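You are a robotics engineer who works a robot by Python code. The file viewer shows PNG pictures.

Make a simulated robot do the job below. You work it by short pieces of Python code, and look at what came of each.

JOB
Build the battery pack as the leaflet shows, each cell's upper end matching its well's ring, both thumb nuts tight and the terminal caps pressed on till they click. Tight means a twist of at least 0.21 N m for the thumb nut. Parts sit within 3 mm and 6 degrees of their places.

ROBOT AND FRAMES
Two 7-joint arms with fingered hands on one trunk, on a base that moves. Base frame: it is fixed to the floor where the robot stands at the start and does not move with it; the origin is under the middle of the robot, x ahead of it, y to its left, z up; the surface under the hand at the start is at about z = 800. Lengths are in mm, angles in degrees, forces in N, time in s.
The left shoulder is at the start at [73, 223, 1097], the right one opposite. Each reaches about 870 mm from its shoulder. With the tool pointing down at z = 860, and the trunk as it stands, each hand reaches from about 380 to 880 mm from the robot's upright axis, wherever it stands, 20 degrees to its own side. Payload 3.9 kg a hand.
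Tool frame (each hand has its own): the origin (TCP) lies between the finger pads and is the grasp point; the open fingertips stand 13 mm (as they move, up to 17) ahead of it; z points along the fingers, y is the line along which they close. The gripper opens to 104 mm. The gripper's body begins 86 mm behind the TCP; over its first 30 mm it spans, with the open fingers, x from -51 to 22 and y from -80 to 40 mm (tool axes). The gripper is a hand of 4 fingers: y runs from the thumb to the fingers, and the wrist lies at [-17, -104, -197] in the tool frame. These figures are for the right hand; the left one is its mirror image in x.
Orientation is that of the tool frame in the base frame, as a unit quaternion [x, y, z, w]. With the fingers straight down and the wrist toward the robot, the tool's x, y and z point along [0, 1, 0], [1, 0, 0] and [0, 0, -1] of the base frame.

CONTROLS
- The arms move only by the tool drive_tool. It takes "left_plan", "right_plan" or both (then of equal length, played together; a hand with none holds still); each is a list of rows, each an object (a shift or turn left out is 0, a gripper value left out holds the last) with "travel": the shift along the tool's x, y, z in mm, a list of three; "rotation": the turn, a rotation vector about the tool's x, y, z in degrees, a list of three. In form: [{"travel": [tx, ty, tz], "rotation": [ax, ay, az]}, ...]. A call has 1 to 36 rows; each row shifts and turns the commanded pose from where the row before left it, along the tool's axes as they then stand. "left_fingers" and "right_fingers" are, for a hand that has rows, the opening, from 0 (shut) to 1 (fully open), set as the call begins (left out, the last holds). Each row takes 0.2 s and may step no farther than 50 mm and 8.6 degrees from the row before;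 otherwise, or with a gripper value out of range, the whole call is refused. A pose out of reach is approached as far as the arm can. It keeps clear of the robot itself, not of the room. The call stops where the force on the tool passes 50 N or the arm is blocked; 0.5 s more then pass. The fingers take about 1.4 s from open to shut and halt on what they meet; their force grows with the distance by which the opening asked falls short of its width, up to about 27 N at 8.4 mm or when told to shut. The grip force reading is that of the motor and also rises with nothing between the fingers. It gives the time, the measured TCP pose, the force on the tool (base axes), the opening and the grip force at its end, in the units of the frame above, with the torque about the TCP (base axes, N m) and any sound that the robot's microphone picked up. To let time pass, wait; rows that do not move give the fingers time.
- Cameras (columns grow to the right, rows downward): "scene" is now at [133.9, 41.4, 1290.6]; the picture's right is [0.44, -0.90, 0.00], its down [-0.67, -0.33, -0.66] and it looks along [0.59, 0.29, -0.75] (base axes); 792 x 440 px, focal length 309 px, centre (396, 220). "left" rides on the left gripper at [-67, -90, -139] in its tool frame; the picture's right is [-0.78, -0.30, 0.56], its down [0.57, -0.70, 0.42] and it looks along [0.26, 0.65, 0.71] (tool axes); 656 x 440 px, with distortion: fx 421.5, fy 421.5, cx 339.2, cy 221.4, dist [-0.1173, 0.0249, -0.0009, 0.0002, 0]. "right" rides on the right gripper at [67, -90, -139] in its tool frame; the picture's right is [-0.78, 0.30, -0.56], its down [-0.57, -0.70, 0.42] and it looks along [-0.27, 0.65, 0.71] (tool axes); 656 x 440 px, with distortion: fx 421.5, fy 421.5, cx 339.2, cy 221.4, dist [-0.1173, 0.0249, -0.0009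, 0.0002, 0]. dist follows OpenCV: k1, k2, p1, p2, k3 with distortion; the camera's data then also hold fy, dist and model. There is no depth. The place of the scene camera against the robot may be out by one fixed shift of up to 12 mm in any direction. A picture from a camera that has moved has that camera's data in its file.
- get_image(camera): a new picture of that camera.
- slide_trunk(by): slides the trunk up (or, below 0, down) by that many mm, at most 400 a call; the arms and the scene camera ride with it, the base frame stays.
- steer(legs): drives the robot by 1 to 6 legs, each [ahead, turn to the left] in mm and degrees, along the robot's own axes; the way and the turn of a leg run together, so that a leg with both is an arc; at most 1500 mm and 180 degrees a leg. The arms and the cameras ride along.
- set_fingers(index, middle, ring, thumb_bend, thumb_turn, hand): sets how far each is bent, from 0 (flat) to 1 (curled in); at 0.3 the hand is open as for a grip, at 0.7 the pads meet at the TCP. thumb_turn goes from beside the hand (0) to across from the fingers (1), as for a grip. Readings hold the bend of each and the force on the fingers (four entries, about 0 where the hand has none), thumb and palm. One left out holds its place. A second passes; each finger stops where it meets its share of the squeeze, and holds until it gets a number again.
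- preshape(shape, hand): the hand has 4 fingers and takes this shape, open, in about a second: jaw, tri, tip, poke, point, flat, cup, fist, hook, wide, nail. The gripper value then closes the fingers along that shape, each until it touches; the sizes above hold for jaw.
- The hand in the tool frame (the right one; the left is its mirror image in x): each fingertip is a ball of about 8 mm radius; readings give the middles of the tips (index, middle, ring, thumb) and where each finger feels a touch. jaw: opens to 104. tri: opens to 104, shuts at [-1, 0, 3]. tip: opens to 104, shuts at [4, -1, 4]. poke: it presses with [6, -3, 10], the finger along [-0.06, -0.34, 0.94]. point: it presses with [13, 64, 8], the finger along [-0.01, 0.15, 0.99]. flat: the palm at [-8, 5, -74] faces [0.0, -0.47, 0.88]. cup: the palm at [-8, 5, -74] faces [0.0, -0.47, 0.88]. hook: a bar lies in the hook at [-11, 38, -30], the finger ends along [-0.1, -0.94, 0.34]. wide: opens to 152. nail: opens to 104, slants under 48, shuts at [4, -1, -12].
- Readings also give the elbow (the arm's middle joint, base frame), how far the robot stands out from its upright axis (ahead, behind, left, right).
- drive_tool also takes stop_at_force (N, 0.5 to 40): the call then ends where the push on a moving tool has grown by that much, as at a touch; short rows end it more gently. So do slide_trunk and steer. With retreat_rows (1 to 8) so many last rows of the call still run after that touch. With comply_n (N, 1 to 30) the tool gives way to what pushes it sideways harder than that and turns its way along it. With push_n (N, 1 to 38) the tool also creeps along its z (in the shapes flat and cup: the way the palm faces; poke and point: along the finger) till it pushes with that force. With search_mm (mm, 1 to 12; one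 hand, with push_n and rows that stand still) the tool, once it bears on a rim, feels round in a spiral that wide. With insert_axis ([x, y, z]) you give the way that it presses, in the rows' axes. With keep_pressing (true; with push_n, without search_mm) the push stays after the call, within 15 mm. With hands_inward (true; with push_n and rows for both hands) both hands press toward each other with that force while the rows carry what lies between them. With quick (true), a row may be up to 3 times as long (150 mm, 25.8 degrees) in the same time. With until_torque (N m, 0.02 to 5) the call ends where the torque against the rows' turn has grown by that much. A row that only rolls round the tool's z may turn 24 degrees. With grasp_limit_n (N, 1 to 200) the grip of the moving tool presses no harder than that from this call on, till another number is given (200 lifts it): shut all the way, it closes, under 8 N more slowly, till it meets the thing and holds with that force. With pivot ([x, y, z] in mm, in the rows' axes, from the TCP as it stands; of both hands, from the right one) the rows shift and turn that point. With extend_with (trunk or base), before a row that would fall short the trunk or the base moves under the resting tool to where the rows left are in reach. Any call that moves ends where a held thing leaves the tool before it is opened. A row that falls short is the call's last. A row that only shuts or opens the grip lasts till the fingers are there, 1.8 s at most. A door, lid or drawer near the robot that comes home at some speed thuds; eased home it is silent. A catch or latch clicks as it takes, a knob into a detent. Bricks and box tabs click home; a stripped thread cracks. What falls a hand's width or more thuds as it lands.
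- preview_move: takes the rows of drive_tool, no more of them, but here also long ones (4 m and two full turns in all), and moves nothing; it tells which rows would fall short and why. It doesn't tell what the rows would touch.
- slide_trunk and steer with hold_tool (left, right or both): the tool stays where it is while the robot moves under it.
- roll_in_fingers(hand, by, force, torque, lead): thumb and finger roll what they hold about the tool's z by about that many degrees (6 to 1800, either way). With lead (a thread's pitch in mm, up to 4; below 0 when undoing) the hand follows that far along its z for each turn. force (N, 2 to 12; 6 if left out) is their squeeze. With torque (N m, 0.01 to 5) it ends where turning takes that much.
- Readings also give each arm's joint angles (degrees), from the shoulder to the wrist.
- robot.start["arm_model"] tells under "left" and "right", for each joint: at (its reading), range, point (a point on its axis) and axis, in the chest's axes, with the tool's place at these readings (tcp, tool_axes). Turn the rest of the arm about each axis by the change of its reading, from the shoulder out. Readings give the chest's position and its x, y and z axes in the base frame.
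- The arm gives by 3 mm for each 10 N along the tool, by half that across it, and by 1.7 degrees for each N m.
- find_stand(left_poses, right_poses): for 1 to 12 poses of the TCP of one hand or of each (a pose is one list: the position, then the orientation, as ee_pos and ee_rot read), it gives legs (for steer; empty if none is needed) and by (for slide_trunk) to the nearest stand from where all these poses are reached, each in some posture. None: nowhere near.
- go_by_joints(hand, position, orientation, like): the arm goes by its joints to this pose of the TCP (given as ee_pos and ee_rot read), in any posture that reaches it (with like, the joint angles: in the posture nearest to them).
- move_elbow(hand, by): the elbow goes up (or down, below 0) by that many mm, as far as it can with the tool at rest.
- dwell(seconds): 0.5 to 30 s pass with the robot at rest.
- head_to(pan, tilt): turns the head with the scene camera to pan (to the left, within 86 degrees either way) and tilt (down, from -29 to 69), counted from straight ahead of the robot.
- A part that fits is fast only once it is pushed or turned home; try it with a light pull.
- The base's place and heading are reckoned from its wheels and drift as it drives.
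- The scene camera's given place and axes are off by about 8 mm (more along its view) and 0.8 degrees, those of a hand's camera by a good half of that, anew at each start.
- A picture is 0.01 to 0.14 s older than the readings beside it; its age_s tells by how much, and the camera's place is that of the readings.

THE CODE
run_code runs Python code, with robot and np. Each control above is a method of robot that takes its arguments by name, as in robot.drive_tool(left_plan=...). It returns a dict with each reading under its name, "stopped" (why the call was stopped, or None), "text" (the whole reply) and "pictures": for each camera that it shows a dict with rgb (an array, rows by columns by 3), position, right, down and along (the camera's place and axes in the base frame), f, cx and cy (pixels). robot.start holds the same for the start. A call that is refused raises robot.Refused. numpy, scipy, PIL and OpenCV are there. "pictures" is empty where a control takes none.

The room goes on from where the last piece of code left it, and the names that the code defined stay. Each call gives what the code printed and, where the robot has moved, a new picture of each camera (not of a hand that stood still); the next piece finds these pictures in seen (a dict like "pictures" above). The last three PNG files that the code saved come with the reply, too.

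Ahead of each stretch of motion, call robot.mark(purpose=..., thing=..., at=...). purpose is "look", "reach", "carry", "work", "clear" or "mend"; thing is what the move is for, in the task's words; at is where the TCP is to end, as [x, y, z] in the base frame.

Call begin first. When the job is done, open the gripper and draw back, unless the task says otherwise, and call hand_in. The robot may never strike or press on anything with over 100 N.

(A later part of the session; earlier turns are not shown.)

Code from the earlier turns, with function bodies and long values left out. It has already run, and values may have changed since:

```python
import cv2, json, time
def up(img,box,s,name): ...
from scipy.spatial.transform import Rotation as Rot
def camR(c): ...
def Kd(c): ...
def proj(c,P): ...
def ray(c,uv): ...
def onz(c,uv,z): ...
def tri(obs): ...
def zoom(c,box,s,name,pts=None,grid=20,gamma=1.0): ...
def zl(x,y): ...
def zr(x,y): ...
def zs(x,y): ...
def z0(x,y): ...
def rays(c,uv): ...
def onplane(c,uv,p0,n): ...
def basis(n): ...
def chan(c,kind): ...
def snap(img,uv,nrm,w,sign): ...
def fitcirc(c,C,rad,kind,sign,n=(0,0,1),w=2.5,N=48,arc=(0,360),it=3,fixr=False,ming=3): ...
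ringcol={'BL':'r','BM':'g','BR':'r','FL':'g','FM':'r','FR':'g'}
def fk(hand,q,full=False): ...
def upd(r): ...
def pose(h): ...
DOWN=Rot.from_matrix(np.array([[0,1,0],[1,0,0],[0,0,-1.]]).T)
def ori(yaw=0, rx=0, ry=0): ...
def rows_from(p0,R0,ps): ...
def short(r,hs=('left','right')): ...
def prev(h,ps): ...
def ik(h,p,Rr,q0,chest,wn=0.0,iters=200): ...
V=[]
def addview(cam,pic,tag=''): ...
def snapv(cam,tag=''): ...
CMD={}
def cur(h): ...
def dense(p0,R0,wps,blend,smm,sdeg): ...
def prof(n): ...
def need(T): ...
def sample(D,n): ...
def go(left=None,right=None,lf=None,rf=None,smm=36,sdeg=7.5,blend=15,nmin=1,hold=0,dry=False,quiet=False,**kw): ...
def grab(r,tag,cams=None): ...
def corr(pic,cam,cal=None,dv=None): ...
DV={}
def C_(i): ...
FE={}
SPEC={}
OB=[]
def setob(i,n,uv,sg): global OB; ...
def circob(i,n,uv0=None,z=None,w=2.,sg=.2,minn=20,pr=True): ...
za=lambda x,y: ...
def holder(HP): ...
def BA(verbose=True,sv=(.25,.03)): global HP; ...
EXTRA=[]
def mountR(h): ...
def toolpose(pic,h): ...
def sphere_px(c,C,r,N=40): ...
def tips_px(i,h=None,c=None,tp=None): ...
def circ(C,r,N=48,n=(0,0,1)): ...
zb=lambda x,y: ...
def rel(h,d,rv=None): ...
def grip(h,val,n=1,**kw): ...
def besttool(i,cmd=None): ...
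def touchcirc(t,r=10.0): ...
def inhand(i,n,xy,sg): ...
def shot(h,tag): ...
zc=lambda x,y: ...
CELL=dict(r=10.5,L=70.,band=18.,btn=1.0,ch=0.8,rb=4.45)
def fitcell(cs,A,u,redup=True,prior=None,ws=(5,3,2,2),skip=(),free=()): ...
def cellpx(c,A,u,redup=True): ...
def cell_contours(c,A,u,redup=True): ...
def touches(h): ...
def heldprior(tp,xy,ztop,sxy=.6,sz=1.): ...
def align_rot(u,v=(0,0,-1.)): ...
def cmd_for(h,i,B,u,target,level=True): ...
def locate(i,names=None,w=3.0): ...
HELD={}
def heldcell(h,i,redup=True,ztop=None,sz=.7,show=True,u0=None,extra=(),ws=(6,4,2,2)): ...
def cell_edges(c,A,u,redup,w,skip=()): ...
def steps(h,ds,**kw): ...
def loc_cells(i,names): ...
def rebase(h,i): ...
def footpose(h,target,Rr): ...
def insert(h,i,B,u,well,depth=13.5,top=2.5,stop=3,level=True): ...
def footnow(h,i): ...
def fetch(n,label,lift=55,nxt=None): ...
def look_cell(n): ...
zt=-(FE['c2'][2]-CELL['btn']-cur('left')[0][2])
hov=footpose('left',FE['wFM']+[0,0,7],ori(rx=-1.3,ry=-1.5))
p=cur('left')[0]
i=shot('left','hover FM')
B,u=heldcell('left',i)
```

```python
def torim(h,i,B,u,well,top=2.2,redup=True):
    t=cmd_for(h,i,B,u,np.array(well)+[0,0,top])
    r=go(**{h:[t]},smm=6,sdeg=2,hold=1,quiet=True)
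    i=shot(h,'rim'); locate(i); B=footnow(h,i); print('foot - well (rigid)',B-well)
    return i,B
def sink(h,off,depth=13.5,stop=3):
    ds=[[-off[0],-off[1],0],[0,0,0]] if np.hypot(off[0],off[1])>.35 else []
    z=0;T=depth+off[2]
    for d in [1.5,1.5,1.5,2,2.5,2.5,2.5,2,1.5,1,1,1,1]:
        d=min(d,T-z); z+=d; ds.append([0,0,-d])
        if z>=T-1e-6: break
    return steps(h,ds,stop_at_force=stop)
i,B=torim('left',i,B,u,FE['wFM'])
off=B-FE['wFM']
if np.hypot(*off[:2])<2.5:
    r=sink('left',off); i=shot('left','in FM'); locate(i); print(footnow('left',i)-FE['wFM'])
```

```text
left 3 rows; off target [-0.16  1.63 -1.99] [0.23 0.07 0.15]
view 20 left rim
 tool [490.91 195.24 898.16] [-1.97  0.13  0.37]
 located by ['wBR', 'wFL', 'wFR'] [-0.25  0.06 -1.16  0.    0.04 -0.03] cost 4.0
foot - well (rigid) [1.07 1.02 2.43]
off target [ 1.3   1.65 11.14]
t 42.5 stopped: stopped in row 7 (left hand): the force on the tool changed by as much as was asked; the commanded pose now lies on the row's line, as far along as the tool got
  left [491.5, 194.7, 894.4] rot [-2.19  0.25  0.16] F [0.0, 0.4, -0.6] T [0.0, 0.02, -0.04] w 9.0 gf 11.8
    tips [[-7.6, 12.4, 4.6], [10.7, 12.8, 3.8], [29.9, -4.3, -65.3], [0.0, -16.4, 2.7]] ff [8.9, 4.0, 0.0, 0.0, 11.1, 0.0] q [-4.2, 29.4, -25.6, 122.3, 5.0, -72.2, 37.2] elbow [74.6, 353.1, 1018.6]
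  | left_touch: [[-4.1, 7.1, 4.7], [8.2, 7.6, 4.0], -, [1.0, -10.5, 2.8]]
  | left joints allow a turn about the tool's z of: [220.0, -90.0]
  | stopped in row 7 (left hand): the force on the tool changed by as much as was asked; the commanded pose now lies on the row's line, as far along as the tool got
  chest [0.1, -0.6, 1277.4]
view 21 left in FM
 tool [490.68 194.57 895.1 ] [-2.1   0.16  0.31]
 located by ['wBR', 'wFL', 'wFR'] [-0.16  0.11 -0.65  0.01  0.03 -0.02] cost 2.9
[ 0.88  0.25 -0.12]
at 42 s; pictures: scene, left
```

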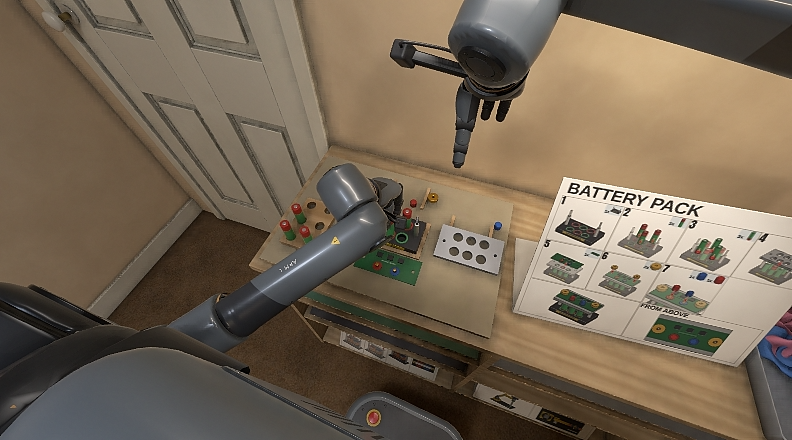

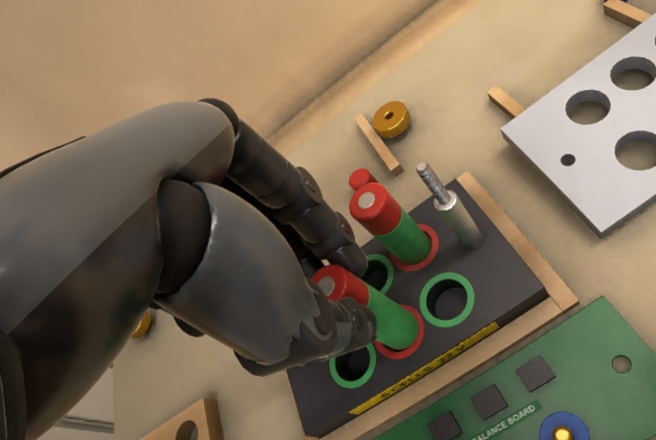

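```python
rebase('left',21)
r=steps('left',[[-1.0,-.2,.7],[0,0,0],[0,0,-1],[0,0,-1.5],[0,0,-2],[0,0,-2.5],[0,0,-2.5],[0,0,-2],[0,0,-1.5],[0,0,-1]],stop_at_force=3)
i=shot('left','in FM'); locate(i); print(footnow('left',i)-FE['wFM'])
```

```text
off target [-1.52  0.22 13.05]
t 44.2 stopped: stopped in row 6 (left hand): the force on the tool changed by as much as was asked; the commanded pose now lies on the row's line, as far along as the tool got
  left [488.0, 194.7, 894.2] rot [-2.19  0.25  0.16] F [0.4, -0.2, 1.2] T [0.01, 0.02, -0.01] w 9.5 gf 12.2
    tips [[-8.9, 10.7, 3.8], [10.7, 12.8, 3.8], [29.9, -4.3, -65.3], [0.8, -17.0, 2.4]] ff [9.6, 4.0, 0.1, 0.0, 11.8, 0.1] q [-4.3, 29.3, -25.7, 122.4, 4.8, -72.2, 37.2] elbow [69.6, 353.6, 1018.0]
  | left_touch: [[-4.4, 6.5, 3.5], [7.3, 7.8, 3.6], -, [0.6, -11.0, 3.1]]
  | left joints allow a turn about the tool's z of: [220.0, -90.0]
  | stopped in row 6 (left hand): the force on the tool changed by as much as was asked; the commanded pose now lies on the row's line, as far along as the tool got
  chest [-0.1, -0.6, 1277.4]
view 22 left in FM
 tool [488.83 194.59 894.74] [-2.02  0.17  0.47]
 located by ['wFL', 'wFR'] [ 0.69 -0.59 -0.36 -0.02 -0.02 -0.04] cost 2.1
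[-0.13 -0.33 -0.19]
at 44 s; pictures: scene
```

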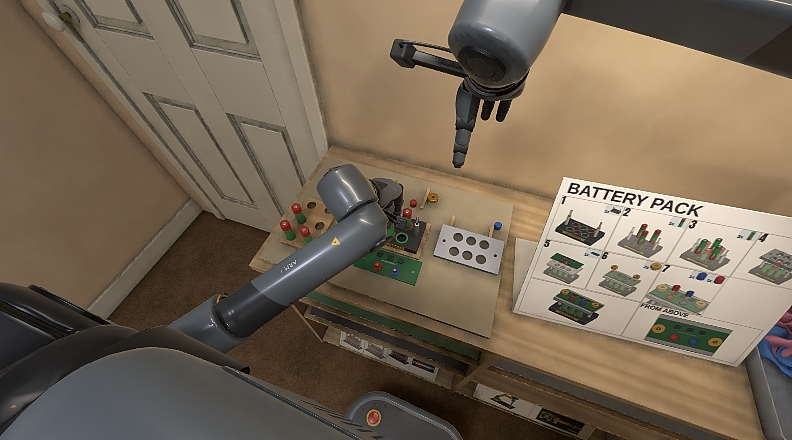

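```python
h19=HELD['left']
for j in (20,21,22):
    HELD['left']=h19
    B,u=heldcell('left',j,ws=(2,2),show=False); print(j,B-FE['wFM'])
c=C_(22)
zoom(c,(360,290,440,370),12,'a.png',pts=np.vstack([proj(c,circ(FE['wFM'],11.1)),proj(c,circ(FE['wFM'],15))]),gamma=.6)
c=C_(21)
zoom(c,(360,290,440,370),12,'b.png',pts=np.vstack([proj(c,circ(FE['wFM'],11.1)),proj(c,circ(FE['wFM'],15))]),gamma=.6)
c=C_(12)
zoom(c,(355,285,435,365),12,'c.png',pts=np.vstack([proj(c,circ(FE['wBL'],11.1)),proj(c,circ(FE['wBL'],15))]),gamma=.6)
```

```text
touch xy [ 2.3 -1. ] top in hand [ 1.75 -0.08 -5.89] axis in hand [ 1.19 -0.73] tilt [-0.85 -0.78] foot [489.54 196.3  833.34] [{'bot': (22, 0.0), 'side': (33, -0.02), 'btn': (8, 0.12), 'band': (10, 0.22), 'top': (9, 0.05)}]
20 [ 0.26 -0.41  2.11]
 touch xy [ 2.3 -1. ] top in hand [ 1.84 -0.13 -5.94] axis in hand [ 1.06 -0.57] tilt [-0.73 -1.04] foot [489.51 195.47 830.84] [{'bot': (22, 0.01), 'side': (33, -0.1), 'btn': (8, 0.09), 'band': (10, 0.22), 'top': (9, 0.18)}]
21 [ 0.22 -1.24 -0.39]
 touch xy [ 2.3 -1. ] top in hand [ 2.11 -0.42 -6.03] axis in hand [ 0.63 -0.09] tilt [-0.26 -1.39] foot [488.79 194.64 830.85] [{'bot': (22, 0.01), 'side': (34, -0.15), 'btn': (8, 0.1), 'band': (10, 0.14), 'top': (9, -0.0)}]
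22 [-0.49 -2.07 -0.37]
at 44 s; pictures: a.png, b.png, c.png
```

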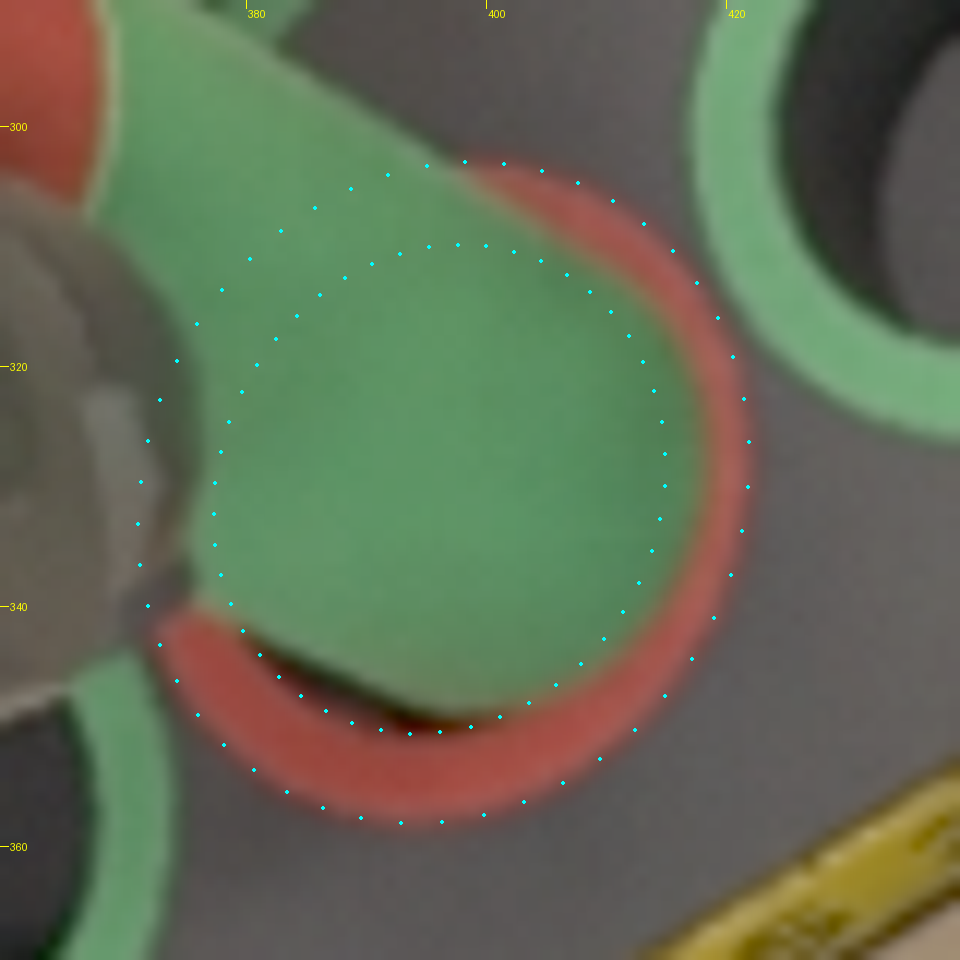

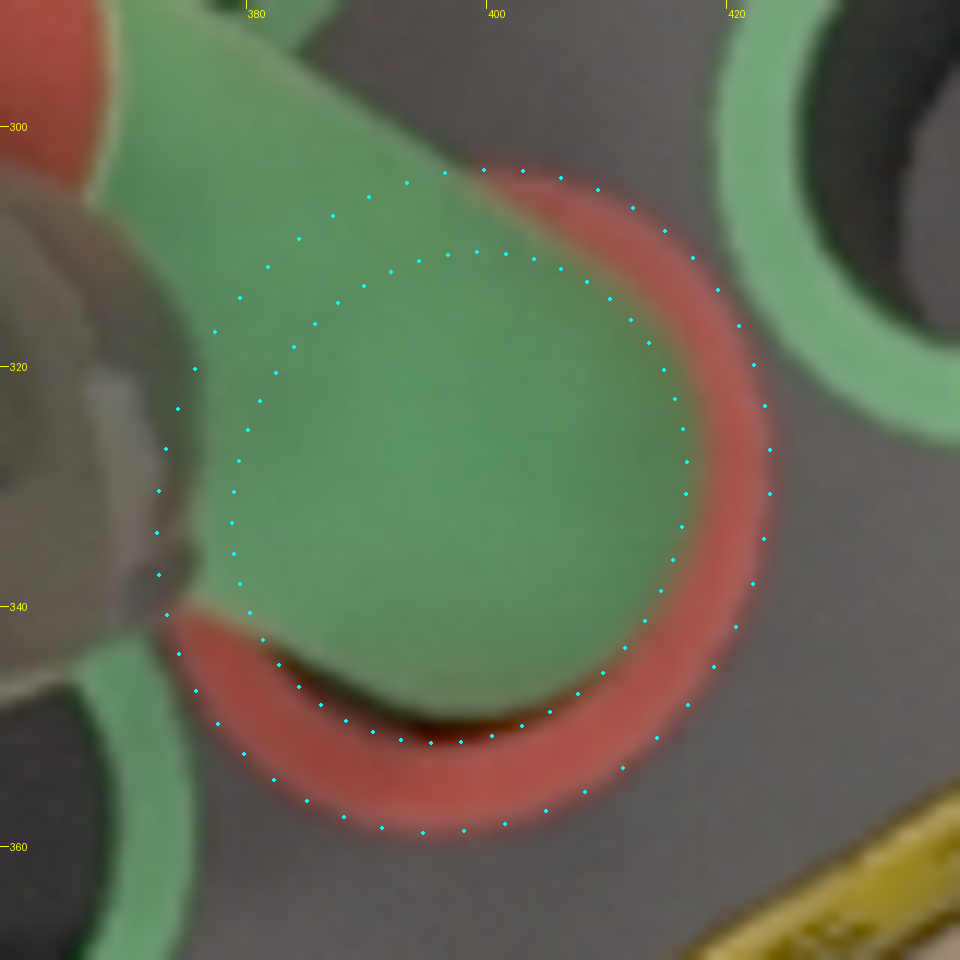

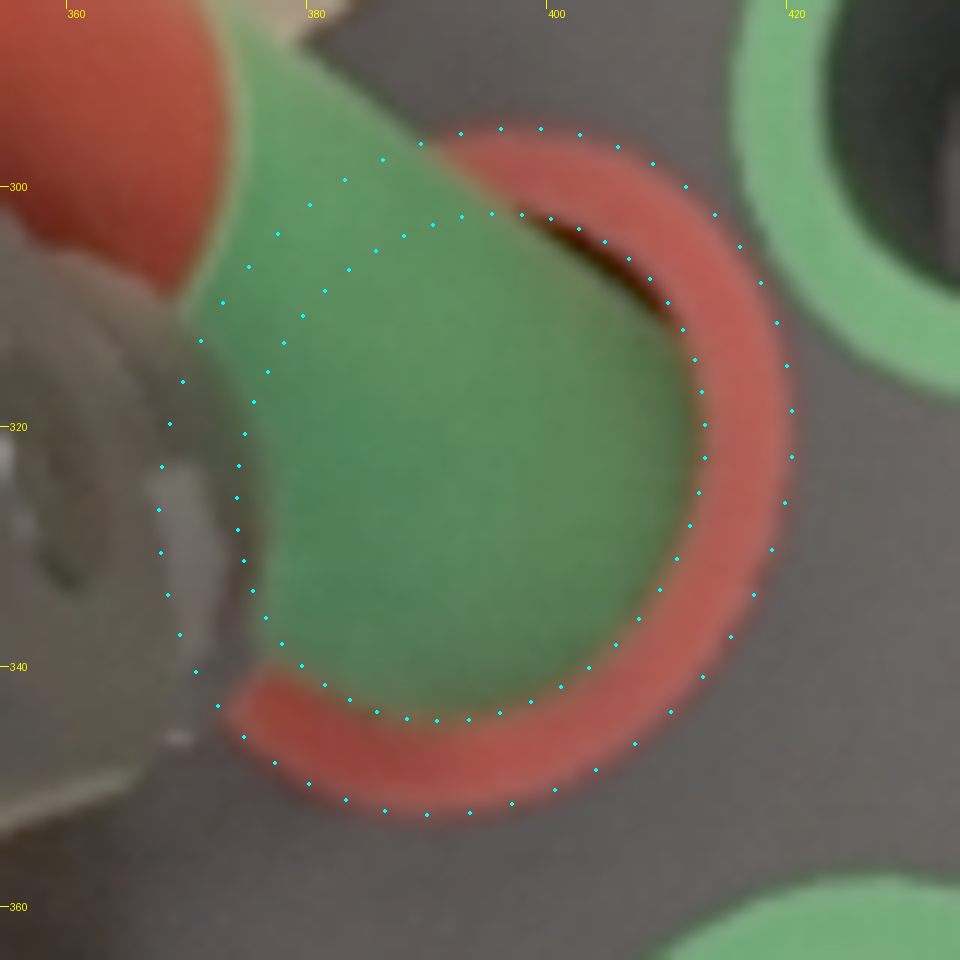

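```python
robot.mark(purpose="mend",thing="red-up cell on the rim of the near middle well",at=[490.,197.,882.])
rebase('left',22)
r=steps('left',[[0.1,.5,1.2],[.4,1.6,0],[0,0,0]])
i=shot('left','rim FM'); locate(i); B,u=heldcell('left',i,ws=(3,2,2),show=False); off=B-FE['wFM']; print('foot - well',off)
if np.hypot(*off[:2])<1.2:
    robot.mark(purpose="carry",thing="red-up cell into the near middle red well",at=[490.,197.,882.])
    r=sink('left',off); i=shot('left','in FM'); locate(i); print(footnow('left',i)-FE['wFM'])
```

```text
off target [-0.22 -0.1  -0.88]
t 45.1 stopped: None
  left [489.8, 196.0, 894.7] rot [-2.19  0.25  0.16] F [-0.5, 0.3, -0.5] T [0.01, 0.0, -0.01] w 9.5 gf 11.5
    tips [[-8.9, 10.7, 3.8], [10.7, 12.8, 3.8], [29.9, -4.3, -65.3], [0.8, -17.0, 2.4]] ff [9.6, 4.0, 0.0, 0.1, 11.7, 0.1] q [-4.5, 29.4, -25.5, 122.6, 5.1, -72.2, 37.1] elbow [71.2, 354.0, 1016.7]
  | left_touch: [[-5.4, 6.8, 4.3], [8.1, 8.1, 4.1], -, [0.6, -10.9, 3.9]]
  | left joints allow a turn about the tool's z of: [220.0, -90.0]
  chest [-0.1, 0.7, 1277.1]
view 23 left rim FM
 tool [490.12 195.66 895.35] [-2.08  0.19  0.44]
 located by ['wBR', 'wFR'] [-0.52  0.07 -0.69 -0.    0.04 -0.01] cost 2.7
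 touch xy [ 1.96 -0.39] top in hand [ 2.36 -0.21 -5.39] axis in hand [ 0.57 -0.18] tilt [-0.37 -1.51] foot [488.94 196.46 830.49] [{'bot': (22, 0.04), 'side': (35, 0.23), 'btn': (8, 0.05), 'band': (10, 0.1), 'top': (9, -0.11)}]
foot - well [-0.34 -0.25 -0.74]
off target [ 0.94 -0.45  0.48]
t 47.2 stopped: None
  left [491.3, 195.9, 883.3] rot [-2.11  0.33  0.32] F [0.2, -0.4, -0.6] T [0.04, 0.0, -0.01] w 9.5 gf 12.1
    tips [[-8.9, 10.7, 3.8], [10.7, 12.8, 3.8], [29.9, -4.3, -65.3], [0.8, -17.0, 2.4]] ff [9.5, 3.9, 0.0, 0.0, 11.6, 0.1] q [-4.9, 29.2, -25.9, 120.8, 4.4, -70.3, 37.1] elbow [71.0, 352.8, 1015.9]
  | left_touch: [[-5.3, 6.9, 3.5], [8.8, 8.8, 3.8], -, [0.7, -10.6, 3.3]]
  | left joints allow a turn about the tool's z of: [240.0, -90.0]
  chest [-0.2, 0.7, 1277.1]
view 24 left in FM
 tool [490.46 196.41 883.37] [-2.1   0.16  0.34]
 located by ['wBR', 'wFM', 'wFR'] [-0.05 -0.16 -0.7  -0.01  0.02 -0.01] cost 2.4
[  0.51   0.23 -12.73]
at 47 s; pictures: scene, left
```

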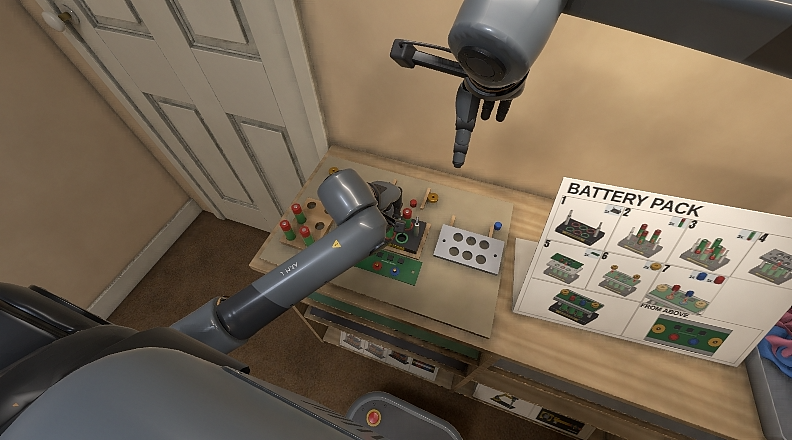

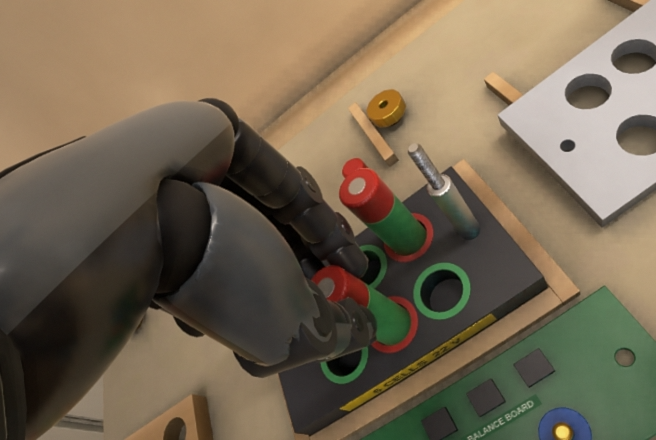

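```python
CMD['left']=(CMD['left'][0]+[0.4,0,-.3],Rot.from_euler('xyz',[-2.15,.2,.25],degrees=True)*DOWN)
i,a=fetch('c5','fourth cell',lift=52)
locate(i,['c3','c6','wFL'])
```

```text
t 48.7 stopped: None
  left [491.5, 196.0, 883.2] rot [-2.35  0.25  0.24] F [0.6, 0.2, -0.6] T [0.0, -0.02, -0.03] w 35.1 gf 0.1
    tips [[-9.0, 25.2, 4.4], [10.8, 25.1, 4.1], [30.0, -6.8, -55.0], [-0.3, -25.7, 3.1]] ff [0.0, 0.0, 0.0, 0.1, 0.1, 0.1] q [-4.8, 29.1, -25.9, 120.8, 4.4, -70.2, 37.1] elbow [71.0, 352.8, 1015.9]
  | left joints allow a turn about the tool's z of: [240.0, -90.0]
  chest [-0.3, 0.7, 1277.1]
left 12 rows; off target [0.81 0.02 1.48] [-0.08  0.08  0.  ]
t 51.5 stopped: None
  left [448.2, 414.8, 876.8] rot [-0.08  0.08 -0.  ] F [0.0, 0.9, 0.6] T [-0.03, -0.01, -0.01] w 35.0 gf 0.2
    tips [[-9.0, 25.2, 4.4], [10.8, 25.1, 4.1], [29.5, -6.8, -53.0], [-0.3, -25.7, 3.1]] ff [0.1, 0.0, 0.0, 0.1, 0.0, 0.1] q [-21.1, 39.8, 3.9, 118.6, 33.3, -57.7, 10.7] elbow [-2.6, 408.8, 1063.7]
  | left joints allow a turn about the tool's z of: [200.0, -220.0]
  chest [-0.5, 0.9, 1277.1]
view 25 left at c5
 tool [447.99 414.83 876.6 ] [ 0.09 -0.06  0.14]
c5 in hand [-0.72 -2.   -5.22] 4.55436549205429 48
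 located by ['c3', 'c6'] [ 0.45  0.85  0.42  0.03 -0.01 -0.02] cost 1.9
at 52 s; pictures: scene, left
```

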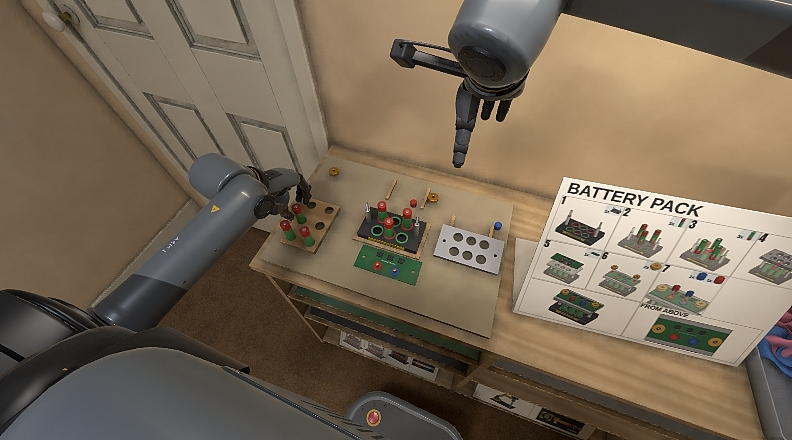

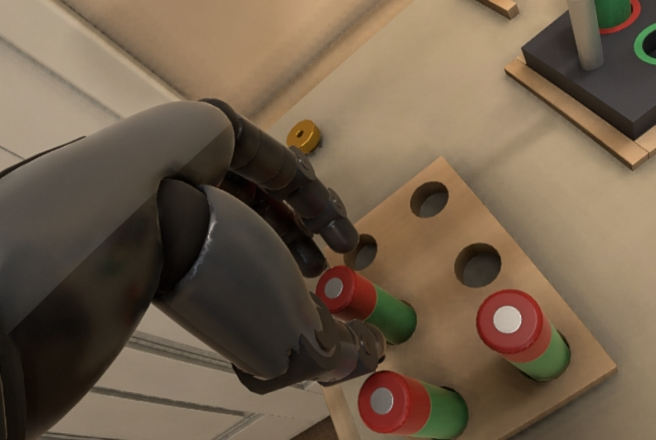

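```python
rebase('left',i)
r=steps('left',[[-1.4,-1.0,-4.5],[0,0,0]])
r=grip('left',0,grasp_limit_n=15)
i=shot('left','grip c5'); locate(i,['c3','c6']); rebase('left',i)
zt=-(FE['c5'][2]-CELL['btn']-cur('left')[0][2]); print(zt)
HELD['left']=(np.array([0.5,-.5,zt]),np.array([0,0,1.]))
B,u=heldcell('left',i,show=False)
HO=np.array([470,235,1015.])
RL=ori(rx=-90); RR=ori(rx=90)
p=cur('left')[0]
wl=[(p+[0,0,45],ori()),(p+[5,-30,110],ori(rx=-25)),(HO+[0,28,0],RL)]
wr=[(HO+[0,-80,0],RR)]
go(left=wl,right=wr,blend=20,dry=True);
```

```text
off target [-1.74 -0.68 -0.42]
t 52.1 stopped: None
  left [445.3, 414.0, 872.1] rot [0.   0.   0.08] F [0.4, 0.4, -0.2] T [0.0, 0.02, 0.0] w 34.9 gf 0.1
    tips [[-9.0, 25.2, 4.4], [10.8, 25.1, 4.1], [29.5, -6.8, -53.0], [-0.3, -25.7, 3.1]] ff [0.1, 0.0, 0.1, 0.1, 0.2, 0.0] q [-21.5, 39.4, 3.6, 118.4, 32.8, -57.1, 10.6] elbow [-7.8, 406.7, 1062.0]
  | left joints allow a turn about the tool's z of: [200.0, -220.0]
  chest [-0.4, 0.8, 1277.1]
t 53.8 stopped: None
  left [445.2, 413.8, 871.8] rot [-0.08 -0.08  0.08] F [0.0, 0.1, 0.0] T [0.0, 0.0, -0.01] w 12.8 gf 14.8
    tips [[-8.5, 14.0, 3.9], [11.6, 11.9, 4.1], [30.1, -7.2, -59.3], [0.6, -15.7, 1.7]] ff [6.8, 7.1, 0.0, 0.0, 13.7, 0.0] q [-21.5, 39.4, 3.5, 118.4, 32.8, -57.1, 10.6] elbow [-7.8, 406.7, 1062.0]
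  | left_touch: [[-4.9, 8.4, 3.9], [8.0, 8.2, 4.6], -, [-0.4, -9.9, 2.9]]
  | left joints allow a turn about the tool's z of: [200.0, -220.0]
  chest [-0.3, 0.7, 1277.1]
view 26 left grip c5
 tool [446.11 414.49 872.42] [0.06 0.03 0.02]
 located by ['c3', 'c6'] [ 0.35  0.1   0.22  0.   -0.01  0.  ] cost 0.3
-8.523637673568373
 touch xy [1.35 0.34] top in hand [ 0.35  1.26 -8.72] axis in hand [ 1.38 -0.48] tilt [-0.51  1.44] foot [447.12 416.68 811.88] [{'bot': (1, 1.59), 'side': (26, -0.01), 'btn': (9, 0.02), 'band': (10, 0.08), 'top': (11, 0.07)}]
15 rows; every row is in reach
left fingertips at the last pose, as now bent (base frame): [[482.0, 258.0, 1022.0], [480.0, 258.0, 1003.0], [462.0, 321.0, 984.0], [453.0, 259.0, 1014.0]]
right fingertips at the last pose, as now bent (base frame): [[529.0, 158.0, 1028.0], [530.0, 159.0, 1005.0], [530.0, 155.0, 981.0], [410.0, 156.0, 1016.0]]
at 54 s; pictures: scene, left
```

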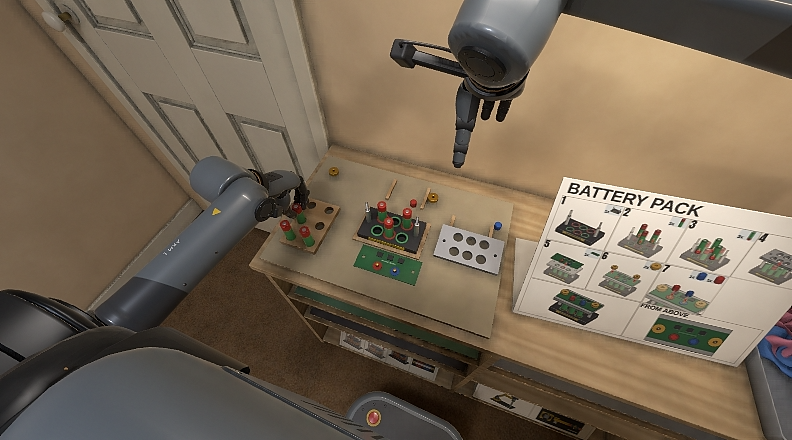

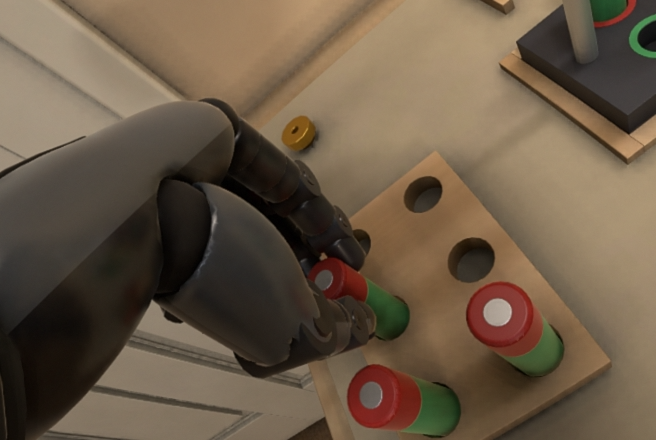

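```python
robot.mark(purpose="carry",thing="cell to the right hand, to turn it green end up",at=[470.,263.,1015.])
upd(robot.preshape(shape='tri',hand='right'))
wr=[(HO+[0,-62,0],RR)]
r=go(left=wl,right=wr,rf=0.38,blend=20,hold=1)
il=shot('left','meet'); ir=shot('right','meet'); isn=snapv('scene','meet')
B,u=heldcell('left',il)
zoom(C_(ir),(200,150,500,400),4,'b.png',pts=cellpx(C_(ir),B,-u,False),gamma=.7)
```

```text
left 15 rows; off target [-0.8  0.1 -2.3] [-0.   -0.46 -0.  ]
right 15 rows; off target [-1.7 -0.4 -0.2] [ 0.06 -0.06 -0.06]
t 58.1 stopped: None
  left [469.2, 263.1, 1012.7] rot [-90.    -0.46   0.  ] F [-0.3, 0.5, -0.1] T [0.01, 0.0, -0.01] w 11.9 gf 14.7
    tips [[-8.5, 14.0, 3.9], [11.6, 11.9, 4.1], [29.9, -4.8, -62.9], [-0.5, -15.2, 2.8]] ff [7.0, 8.0, 0.1, 0.0, 13.8, 0.0] q [-11.0, 18.9, 23.5, 106.0, 108.6, -72.9, 12.8] elbow [38.6, 327.8, 1006.9]
  right [468.3, 172.6, 1014.8] rot [90.06 -0.06 -0.06] F [0.7, 0.8, 0.1] T [0.04, -0.02, -0.01] w 39.4 gf 0.1
    tips [[8.5, 28.0, 4.3], [-11.0, 27.9, 4.7], [-30.6, -7.0, -54.2], [-0.2, -28.0, 3.2]] ff [0.1, 0.1, 0.0, 0.1, 0.0, 0.0] q [20.3, 26.3, -48.9, 98.9, -164.8, 1.2, -72.8] elbow [193.9, -320.9, 1032.8]
  | left_touch: [[-5.0, 9.4, 3.3], [7.7, 8.4, 3.4], -, [0.5, -9.8, 3.1]]
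  | left joints allow a turn about the tool's z of: [90.0, -160.0]
  | right joints allow a turn about the tool's z of: [360.0, -130.0]
  chest [-0.4, 0.8, 1277.4]
view 27 left meet
 tool [ 469.23  263.04 1014.11] [-89.9   -0.08  -0.38]
view 28 right meet
 tool [ 468.98  172.74 1014.75] [89.96  0.01  0.07]
view 29 scene meet
 touch xy [0.75 0.76] top in hand [ 0.45  1.22 -8.17] axis in hand [ 0.93 -1.04] tilt [ -1.22 -57.27] foot [ 468.99  201.74 1012.42] [{'bot': (22, 0.0), 'side': (34, 0.18), 'btn': (9, -0.0), 'band': (11, -0.02), 'top': (11, -0.15)}]
at 58 s; pictures: scene, right, left, a.png, b.png
```

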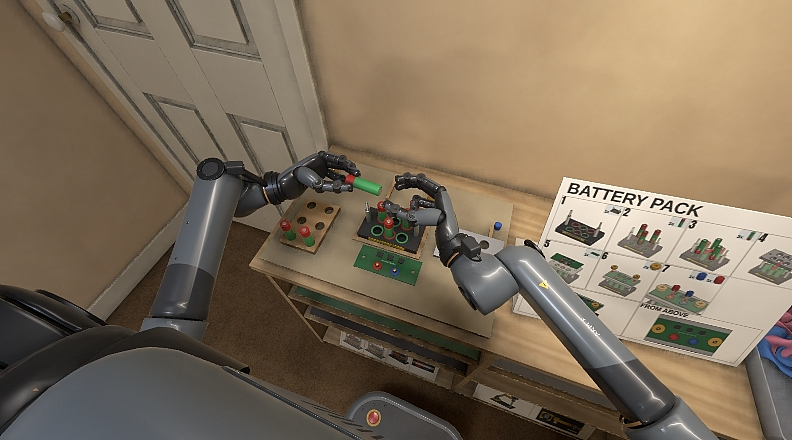

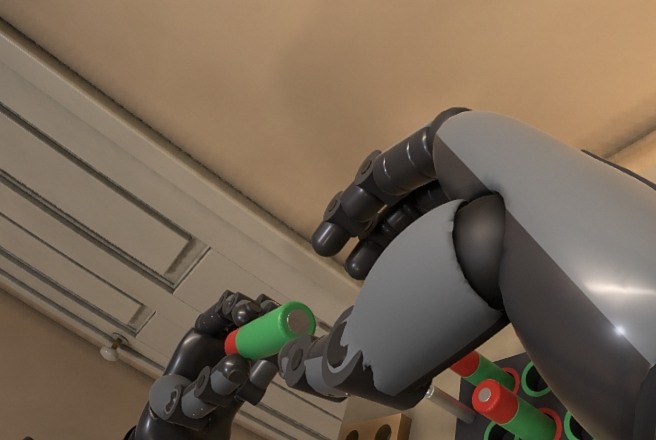

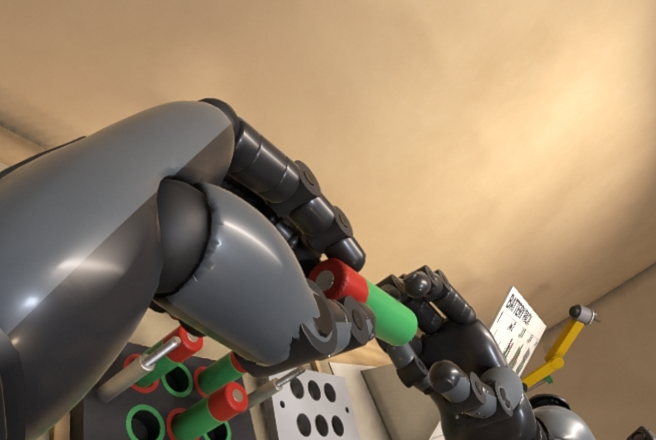

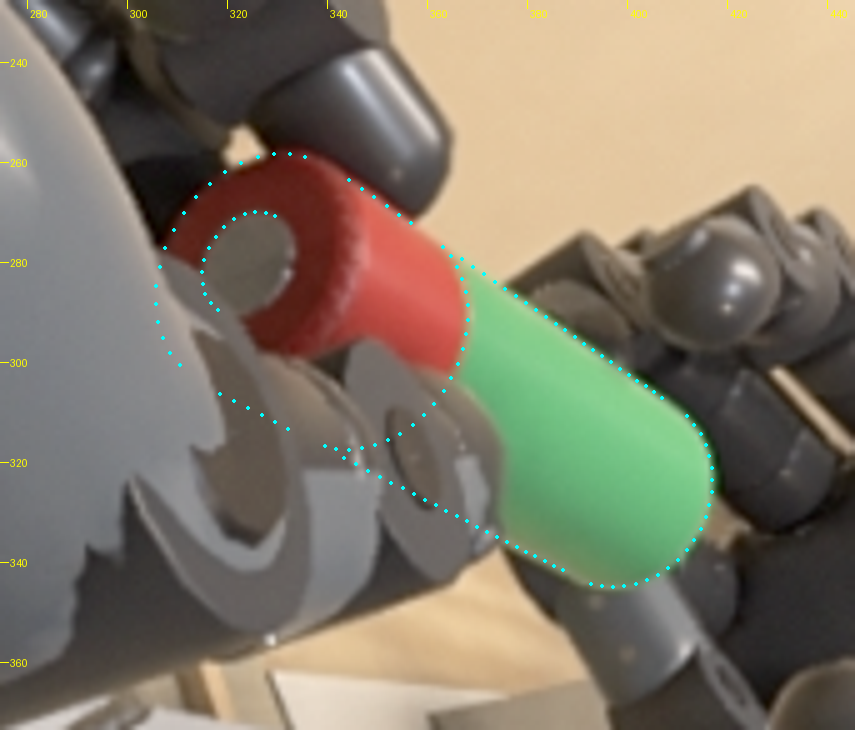

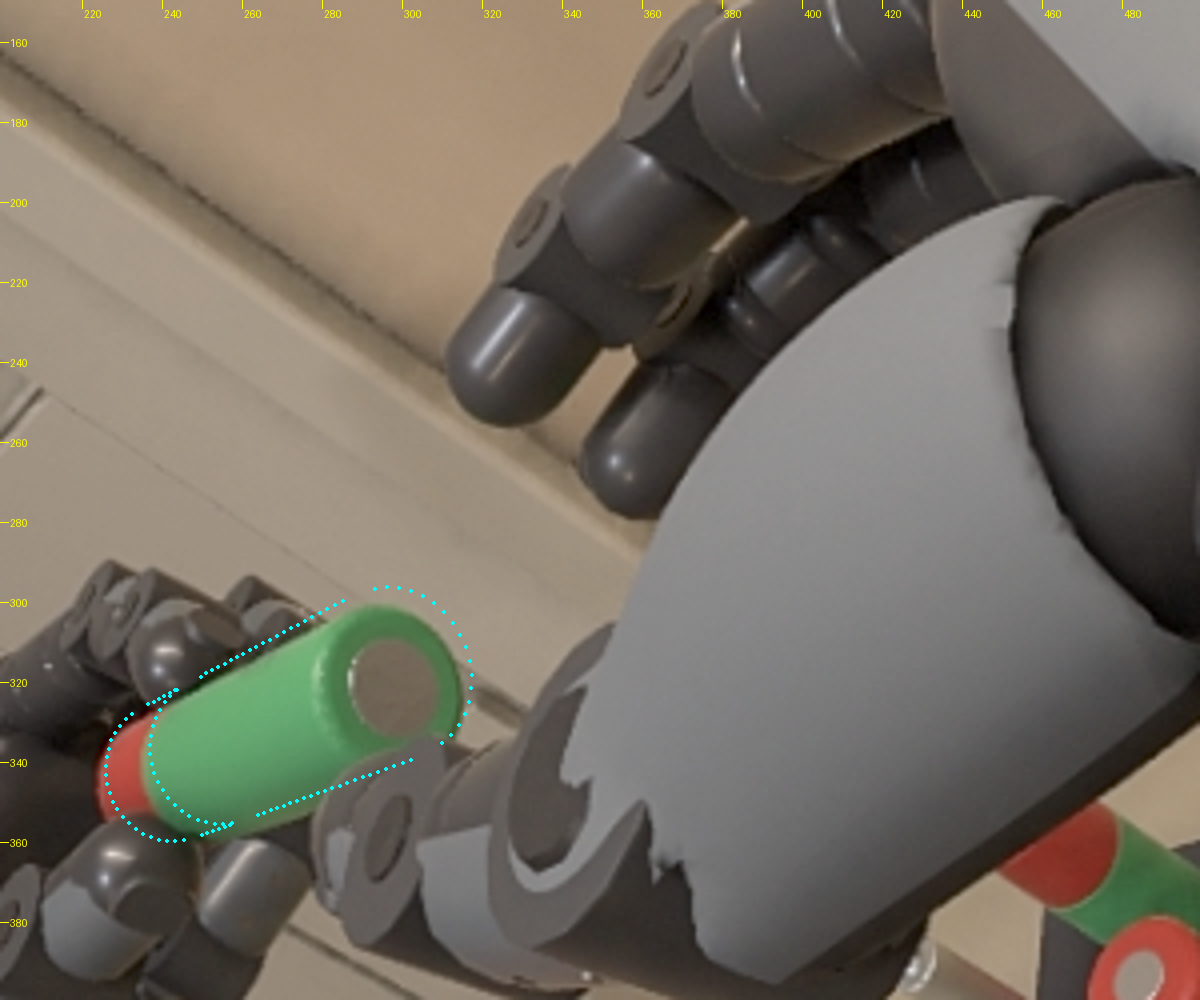

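```python
SPEC.update({n:dict(rad=4.5,kind='b',sign=-1) for n in('pBL','pBR','pFM')})
for k in('BL','BR','FM'): FE['p'+k]=FE['w'+k]+[0,0,56.5]
for j,n in((19,'pBR'),(21,'pBR'),(24,'pBR'),(17,'pBL'),(16,'pBL')): circob(j,n,w=4)
for j in(27,28):
    c=C_(j); P_=[circ(FE['w'+k],11.05,24) for k in ringcol]+[FE[n][None] for n in('pBL','pBR','pFM','studL','studR','plhL','plh1','plh3','plh4')]
    zoom(c,(60,310,400,440) if j==27 else (410,330,620,440),4 if j==27 else 6,'ab'[j-27]+'.png',pts=proj(c,np.vstack(P_)),gamma=.7)
```

```text
19 pBR [528.89 168.1  887.73] r 4.51 n 48 rms 0.1
   21 pBR [528.7  168.01 887.73] r 4.53 n 48 rms 0.08
   24 pBR [528.58 168.08 887.73] r 4.53 n 48 rms 0.1
   17 pBL [524.99 229.71 887.73] r 4.6 n 48 rms 0.06
   16 pBL [525.07 230.   887.73] r 4.53 n 27 rms 0.1
at 58 s; pictures: a.png, b.png
```

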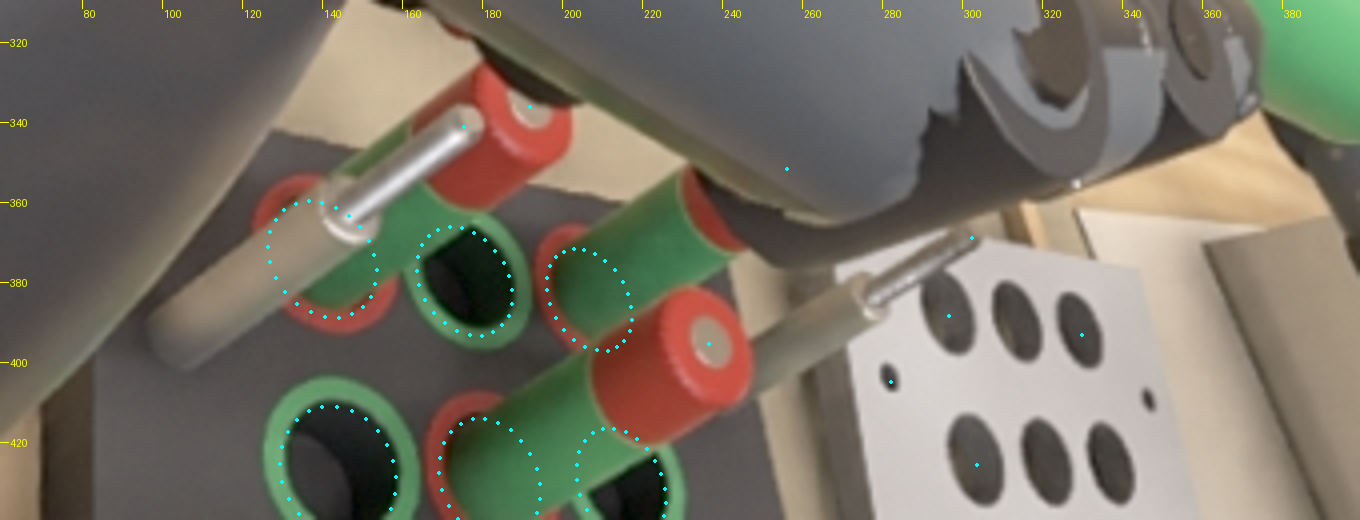

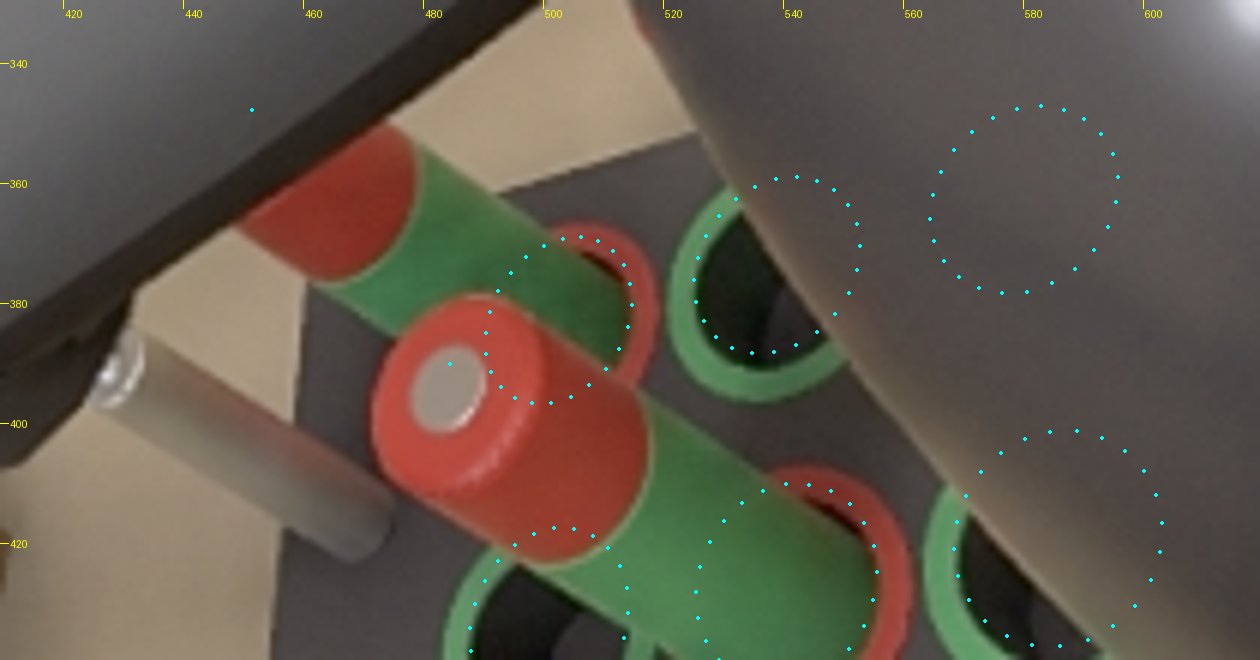

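```python
circob(27,'wBM',w=3);circob(27,'wFL',w=3,minn=25);circob(27,'pFM',w=3)
zd=lambda x,y:(60+x/4-.5,310+y/4-.5)
setob(27,'studL',zd(468,122),.5); setob(27,'plhL',zd(889,377),.4); setob(27,'plh1',zd(947,313),.6); setob(27,'plh3',zd(1080,330),.4); setob(27,'plh4',zd(976,460),.4)
circob(28,'pFM',(484,394),887.7,w=3); circob(28,'wBM',(539,376),831.2,w=3,minn=18)
# end disc of the held cell in the right camera
c=C_(28); uL=u.copy(); BL_=B.copy()
C0=onplane(c,[(298,321)],B,u)[0]; f=fitcirc(c,C0,6.,'gr',1,n=u,w=3); print(f['C'],f['r'],f['n'],f['rms'],B)
FE['end1']=B.copy(); setob(28,'end1',f['uv'],.25)
pl,Rl=V[27]['tp']; endL=Rl.inv().apply(B+u*.3-pl)
EXTRA.append(lambda cal,F,dv:(Rl.inv().apply(F['end1']-pl-dv[27][:3])-endL)/.7)
OB=[o for o in OB if o[0] not in(11,13,14,20,22,23,25,26)]
t0=time.time(); BA(True,sv=(.45,.05)); print(time.time()-t0)
```

```text
27 wBM [528.75 197.59 831.23] r 10.95 n 37 rms 0.06
   27 wFL [488.94 226.84 831.23] r 11.11 n 36 rms 0.04
   27 pFM [489.66 196.03 887.73] r 4.61 n 48 rms 0.1
   28 pFM [486.67 196.64 887.7 ] r 4.57 n 48 rms 0.1
   28 wBM [525.3  198.49 831.2 ] r 11.07 n 26 rms 0.05
[ 466.43  201.8  1012.29] 5.975706128065537 47 0.05683366842956783 [ 468.99  201.74 1012.42]
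cost 43.9 n 303
scene [ 2.53 -0.6   3.81 -0.49 -0.06  0.41  5.69 -3.54 -1.96]
left [-0.53  5.87 -2.88 -0.06  0.02 -0.2 ] sd [0.57 0.5  0.49 0.07 0.07 0.07]
right [ 4.21  0.59 -1.25 -0.32  0.34 -0.24] sd [1.01 0.91 0.83 0.15 0.14 0.1 ]
HP [508.63 197.74 831.83   2.96  38.11  31.02  60.01  73.52  45.23] sd [0.58 0.48 0.44 0.07 0.08 0.05 0.13 0.25 0.35]
  c1 [499.4  367.65 882.23] sd [0.56 0.48 0.6 ]
  c1g [500.23 367.65 882.23] sd [0.54 0.47 0.61]
  c2 [449.42 365.   882.18] sd [0.55 0.48 0.61]
  c3 [399.45 362.41 882.19] sd [0.57 0.51 0.61]
  c4 [496.76 417.56 882.21] sd [0.62 0.53 0.62]
  c5 [446.8  415.   882.21] sd [0.59 0.53 0.62]
  c6 [396.84 412.34 882.21] sd [0.59 0.54 0.62]
  capB [620.17 -36.18 826.57] sd [1.19 1.08 1.23]
  capR [605.7  179.43 826.57] sd [0.96 0.64 1.2 ]
  chip3 [442.4  148.05 815.93] sd [0.78 0.72 2.25]
  end1 [ 468.38  201.79 1012.5 ] sd [0.59 0.77 0.64]
  frBL [552.87 284.66 821.73] sd [2.88 0.68 5.11]
  frFL [452.27 278.47 816.84] sd [0.76 0.57 1.98]
  matBR [716.12 -61.92 807.15] sd [2.84 1.72 3.61]
  nutL [624.42 423.43 827.28] sd [1.13 0.79 1.16]
  nutR [640.16 137.3  827.27] sd [1.03 0.65 1.13]
  pBL [527.27 232.61 885.46] sd [3.89 5.09 5.66]
  pBR [530.07 168.46 887.45] sd [3.94 1.03 4.18]
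  pFM [488.99 196.83 887.98] sd [0.6  0.55 0.41]
  pcbBL [448.81 247.94 815.02] sd [1.04 0.75 2.01]
  plBL [566.05  87.44 830.92] sd [1.29 0.8  2.62]
  plFL [483.22  83.36 821.22] sd [0.91 0.77 2.29]
  plh1 [545.43  43.72 829.29] sd [0.87 0.86 1.1 ]
  plh3 [548.52 -18.1  829.79] sd [0.89 0.99 1.05]
  plh4 [507.49  41.96 825.16] sd [0.78 0.84 0.93]
  plhL [525.03  71.82 827.44] sd [0.77 0.79 0.89]
  rackBR [519.99 347.65 825.71] sd [1.13 0.62 1.84]
  stickLnear [596.08 250.21 818.38] sd [1.   0.65 1.47]
 view 0 scene rms 0.35 dv [ 0.03 -0.02 -0.01  0.    0.01 -0.  ] []
 view 1 left rms 0.14 dv [ 0.17  0.17 -0.01  0.02 -0.02  0.03] []
 view 2 right rms 0.2 dv [-0.2  -0.17  0.1  -0.02  0.01 -0.01] []
 view 7 left rms 0.3 dv [-0.07 -0.71 -0.57 -0.03 -0.    0.01] []
 view 8 left rms 0.14 dv [-0.48  0.07  0.27 -0.01  0.   -0.01] []
 view 9 left rms 0.19 dv [-0.02  0.33 -0.17  0.01  0.02 -0.01] []
 view 10 left rms 0.33 dv [ 0.49  0.12  0.64  0.   -0.02  0.02] []
 view 12 left rms 0.04 dv [ 0.4   0.04  0.34  0.   -0.02 -0.01] []
 view 15 left rms 0.05 dv [ 0.03  0.   -0.04 -0.    0.   -0.  ] []
 view 16 left rms 0.11 dv [ 0.12 -0.49 -0.22 -0.02  0.   -0.02] []
 view 17 left rms 0.22 dv [ 0.24  0.43  0.08  0.02 -0.01  0.  ] []
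 view 18 left rms 0.02 dv [-0.08 -0.1   0.19 -0.    0.01 -0.02] []
 view 19 left rms 0.07 dv [-0.41  0.34 -0.42  0.01  0.02  0.01] []
 view 21 left rms 0.18 dv [-0.1   0.07 -0.1  -0.    0.01  0.  ] []
 view 24 left rms 0.17 dv [-0.   -0.25 -0.1  -0.01  0.01 -0.01] []
 view 27 left rms 0.1 dv [-0.32  0.15 -0.05  0.01  0.01  0.  ] []
 view 28 right rms 0.03 dv [ 0.21  0.01  0.06  0.01 -0.01 -0.01] []
12.3873610496521
at 58 s; pictures: none, as the robot has not moved
```

```python
def meet(il,ir,useright=True):
    B,u=heldcell('left',il,show=False)
    c=C_(ir); f=fitcirc(c,B,6.,'gr',1,n=u,w=5,fixr=False)
    if f: print('end by right camera',f['C'],f['r'],f['n'],'by left',B)
    E=B if not f or f['n']<25 else (B+f['C'])/2
    pr,Rr=V[ir]['tp']; pr=pr+DV.get(ir,np.zeros(6))[:3]
    Rn=align_rot(Rr.apply([0,0,1.]),-u)*Rr
    pn=E-Rn.apply([-0.8,-0.3,-6.0])
    pc,Rc=cur('right'); t=(pc+(pn-pr),Rn*Rr.inv()*Rc)
    robot.mark(purpose="reach",thing="cell's green end",at=[float(x) for x in t[0]])
    r=go(right=[(t[0]+u*18,t[1]),t],smm=14,blend=6,hold=1,quiet=True)
    i=shot('right','around end')
    f=fitcirc(C_(i),E,6.,'gr',1,n=u,w=5); 
    a=V[i]['tp'][1].inv().apply(f['C']-V[i]['tp'][0]); print('end in right hand',a,f['r'],f['n'])
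    return i,a,u
i,a,u=meet(27,28)
```

```text
touch xy [0.75 0.76] top in hand [ 0.71  1.56 -8.25] axis in hand [ 0.85 -1.14] tilt [ -1.32 -57.27] foot [ 468.9   201.96 1012.2 ] [{'bot': (22, -0.0), 'side': (34, 0.17), 'btn': (9, -0.02), 'band': (11, -0.05), 'top': (11, -0.19)}]
end by right camera [ 468.46  201.97 1012.44] 5.970962948316316 47 by left [ 468.9   201.96 1012.2 ]
right 5 rows; off target [ 0.77 -0.39 -0.11] [-0.14  0.06  0.05]
view 30 right around end
 tool [ 470.47  208.09 1013.53] [90.78 -0.89 -1.19]
end in right hand [-2.04 -1.17 -6.18] 5.997997264216935 38
at 59 s; pictures: scene, right
```

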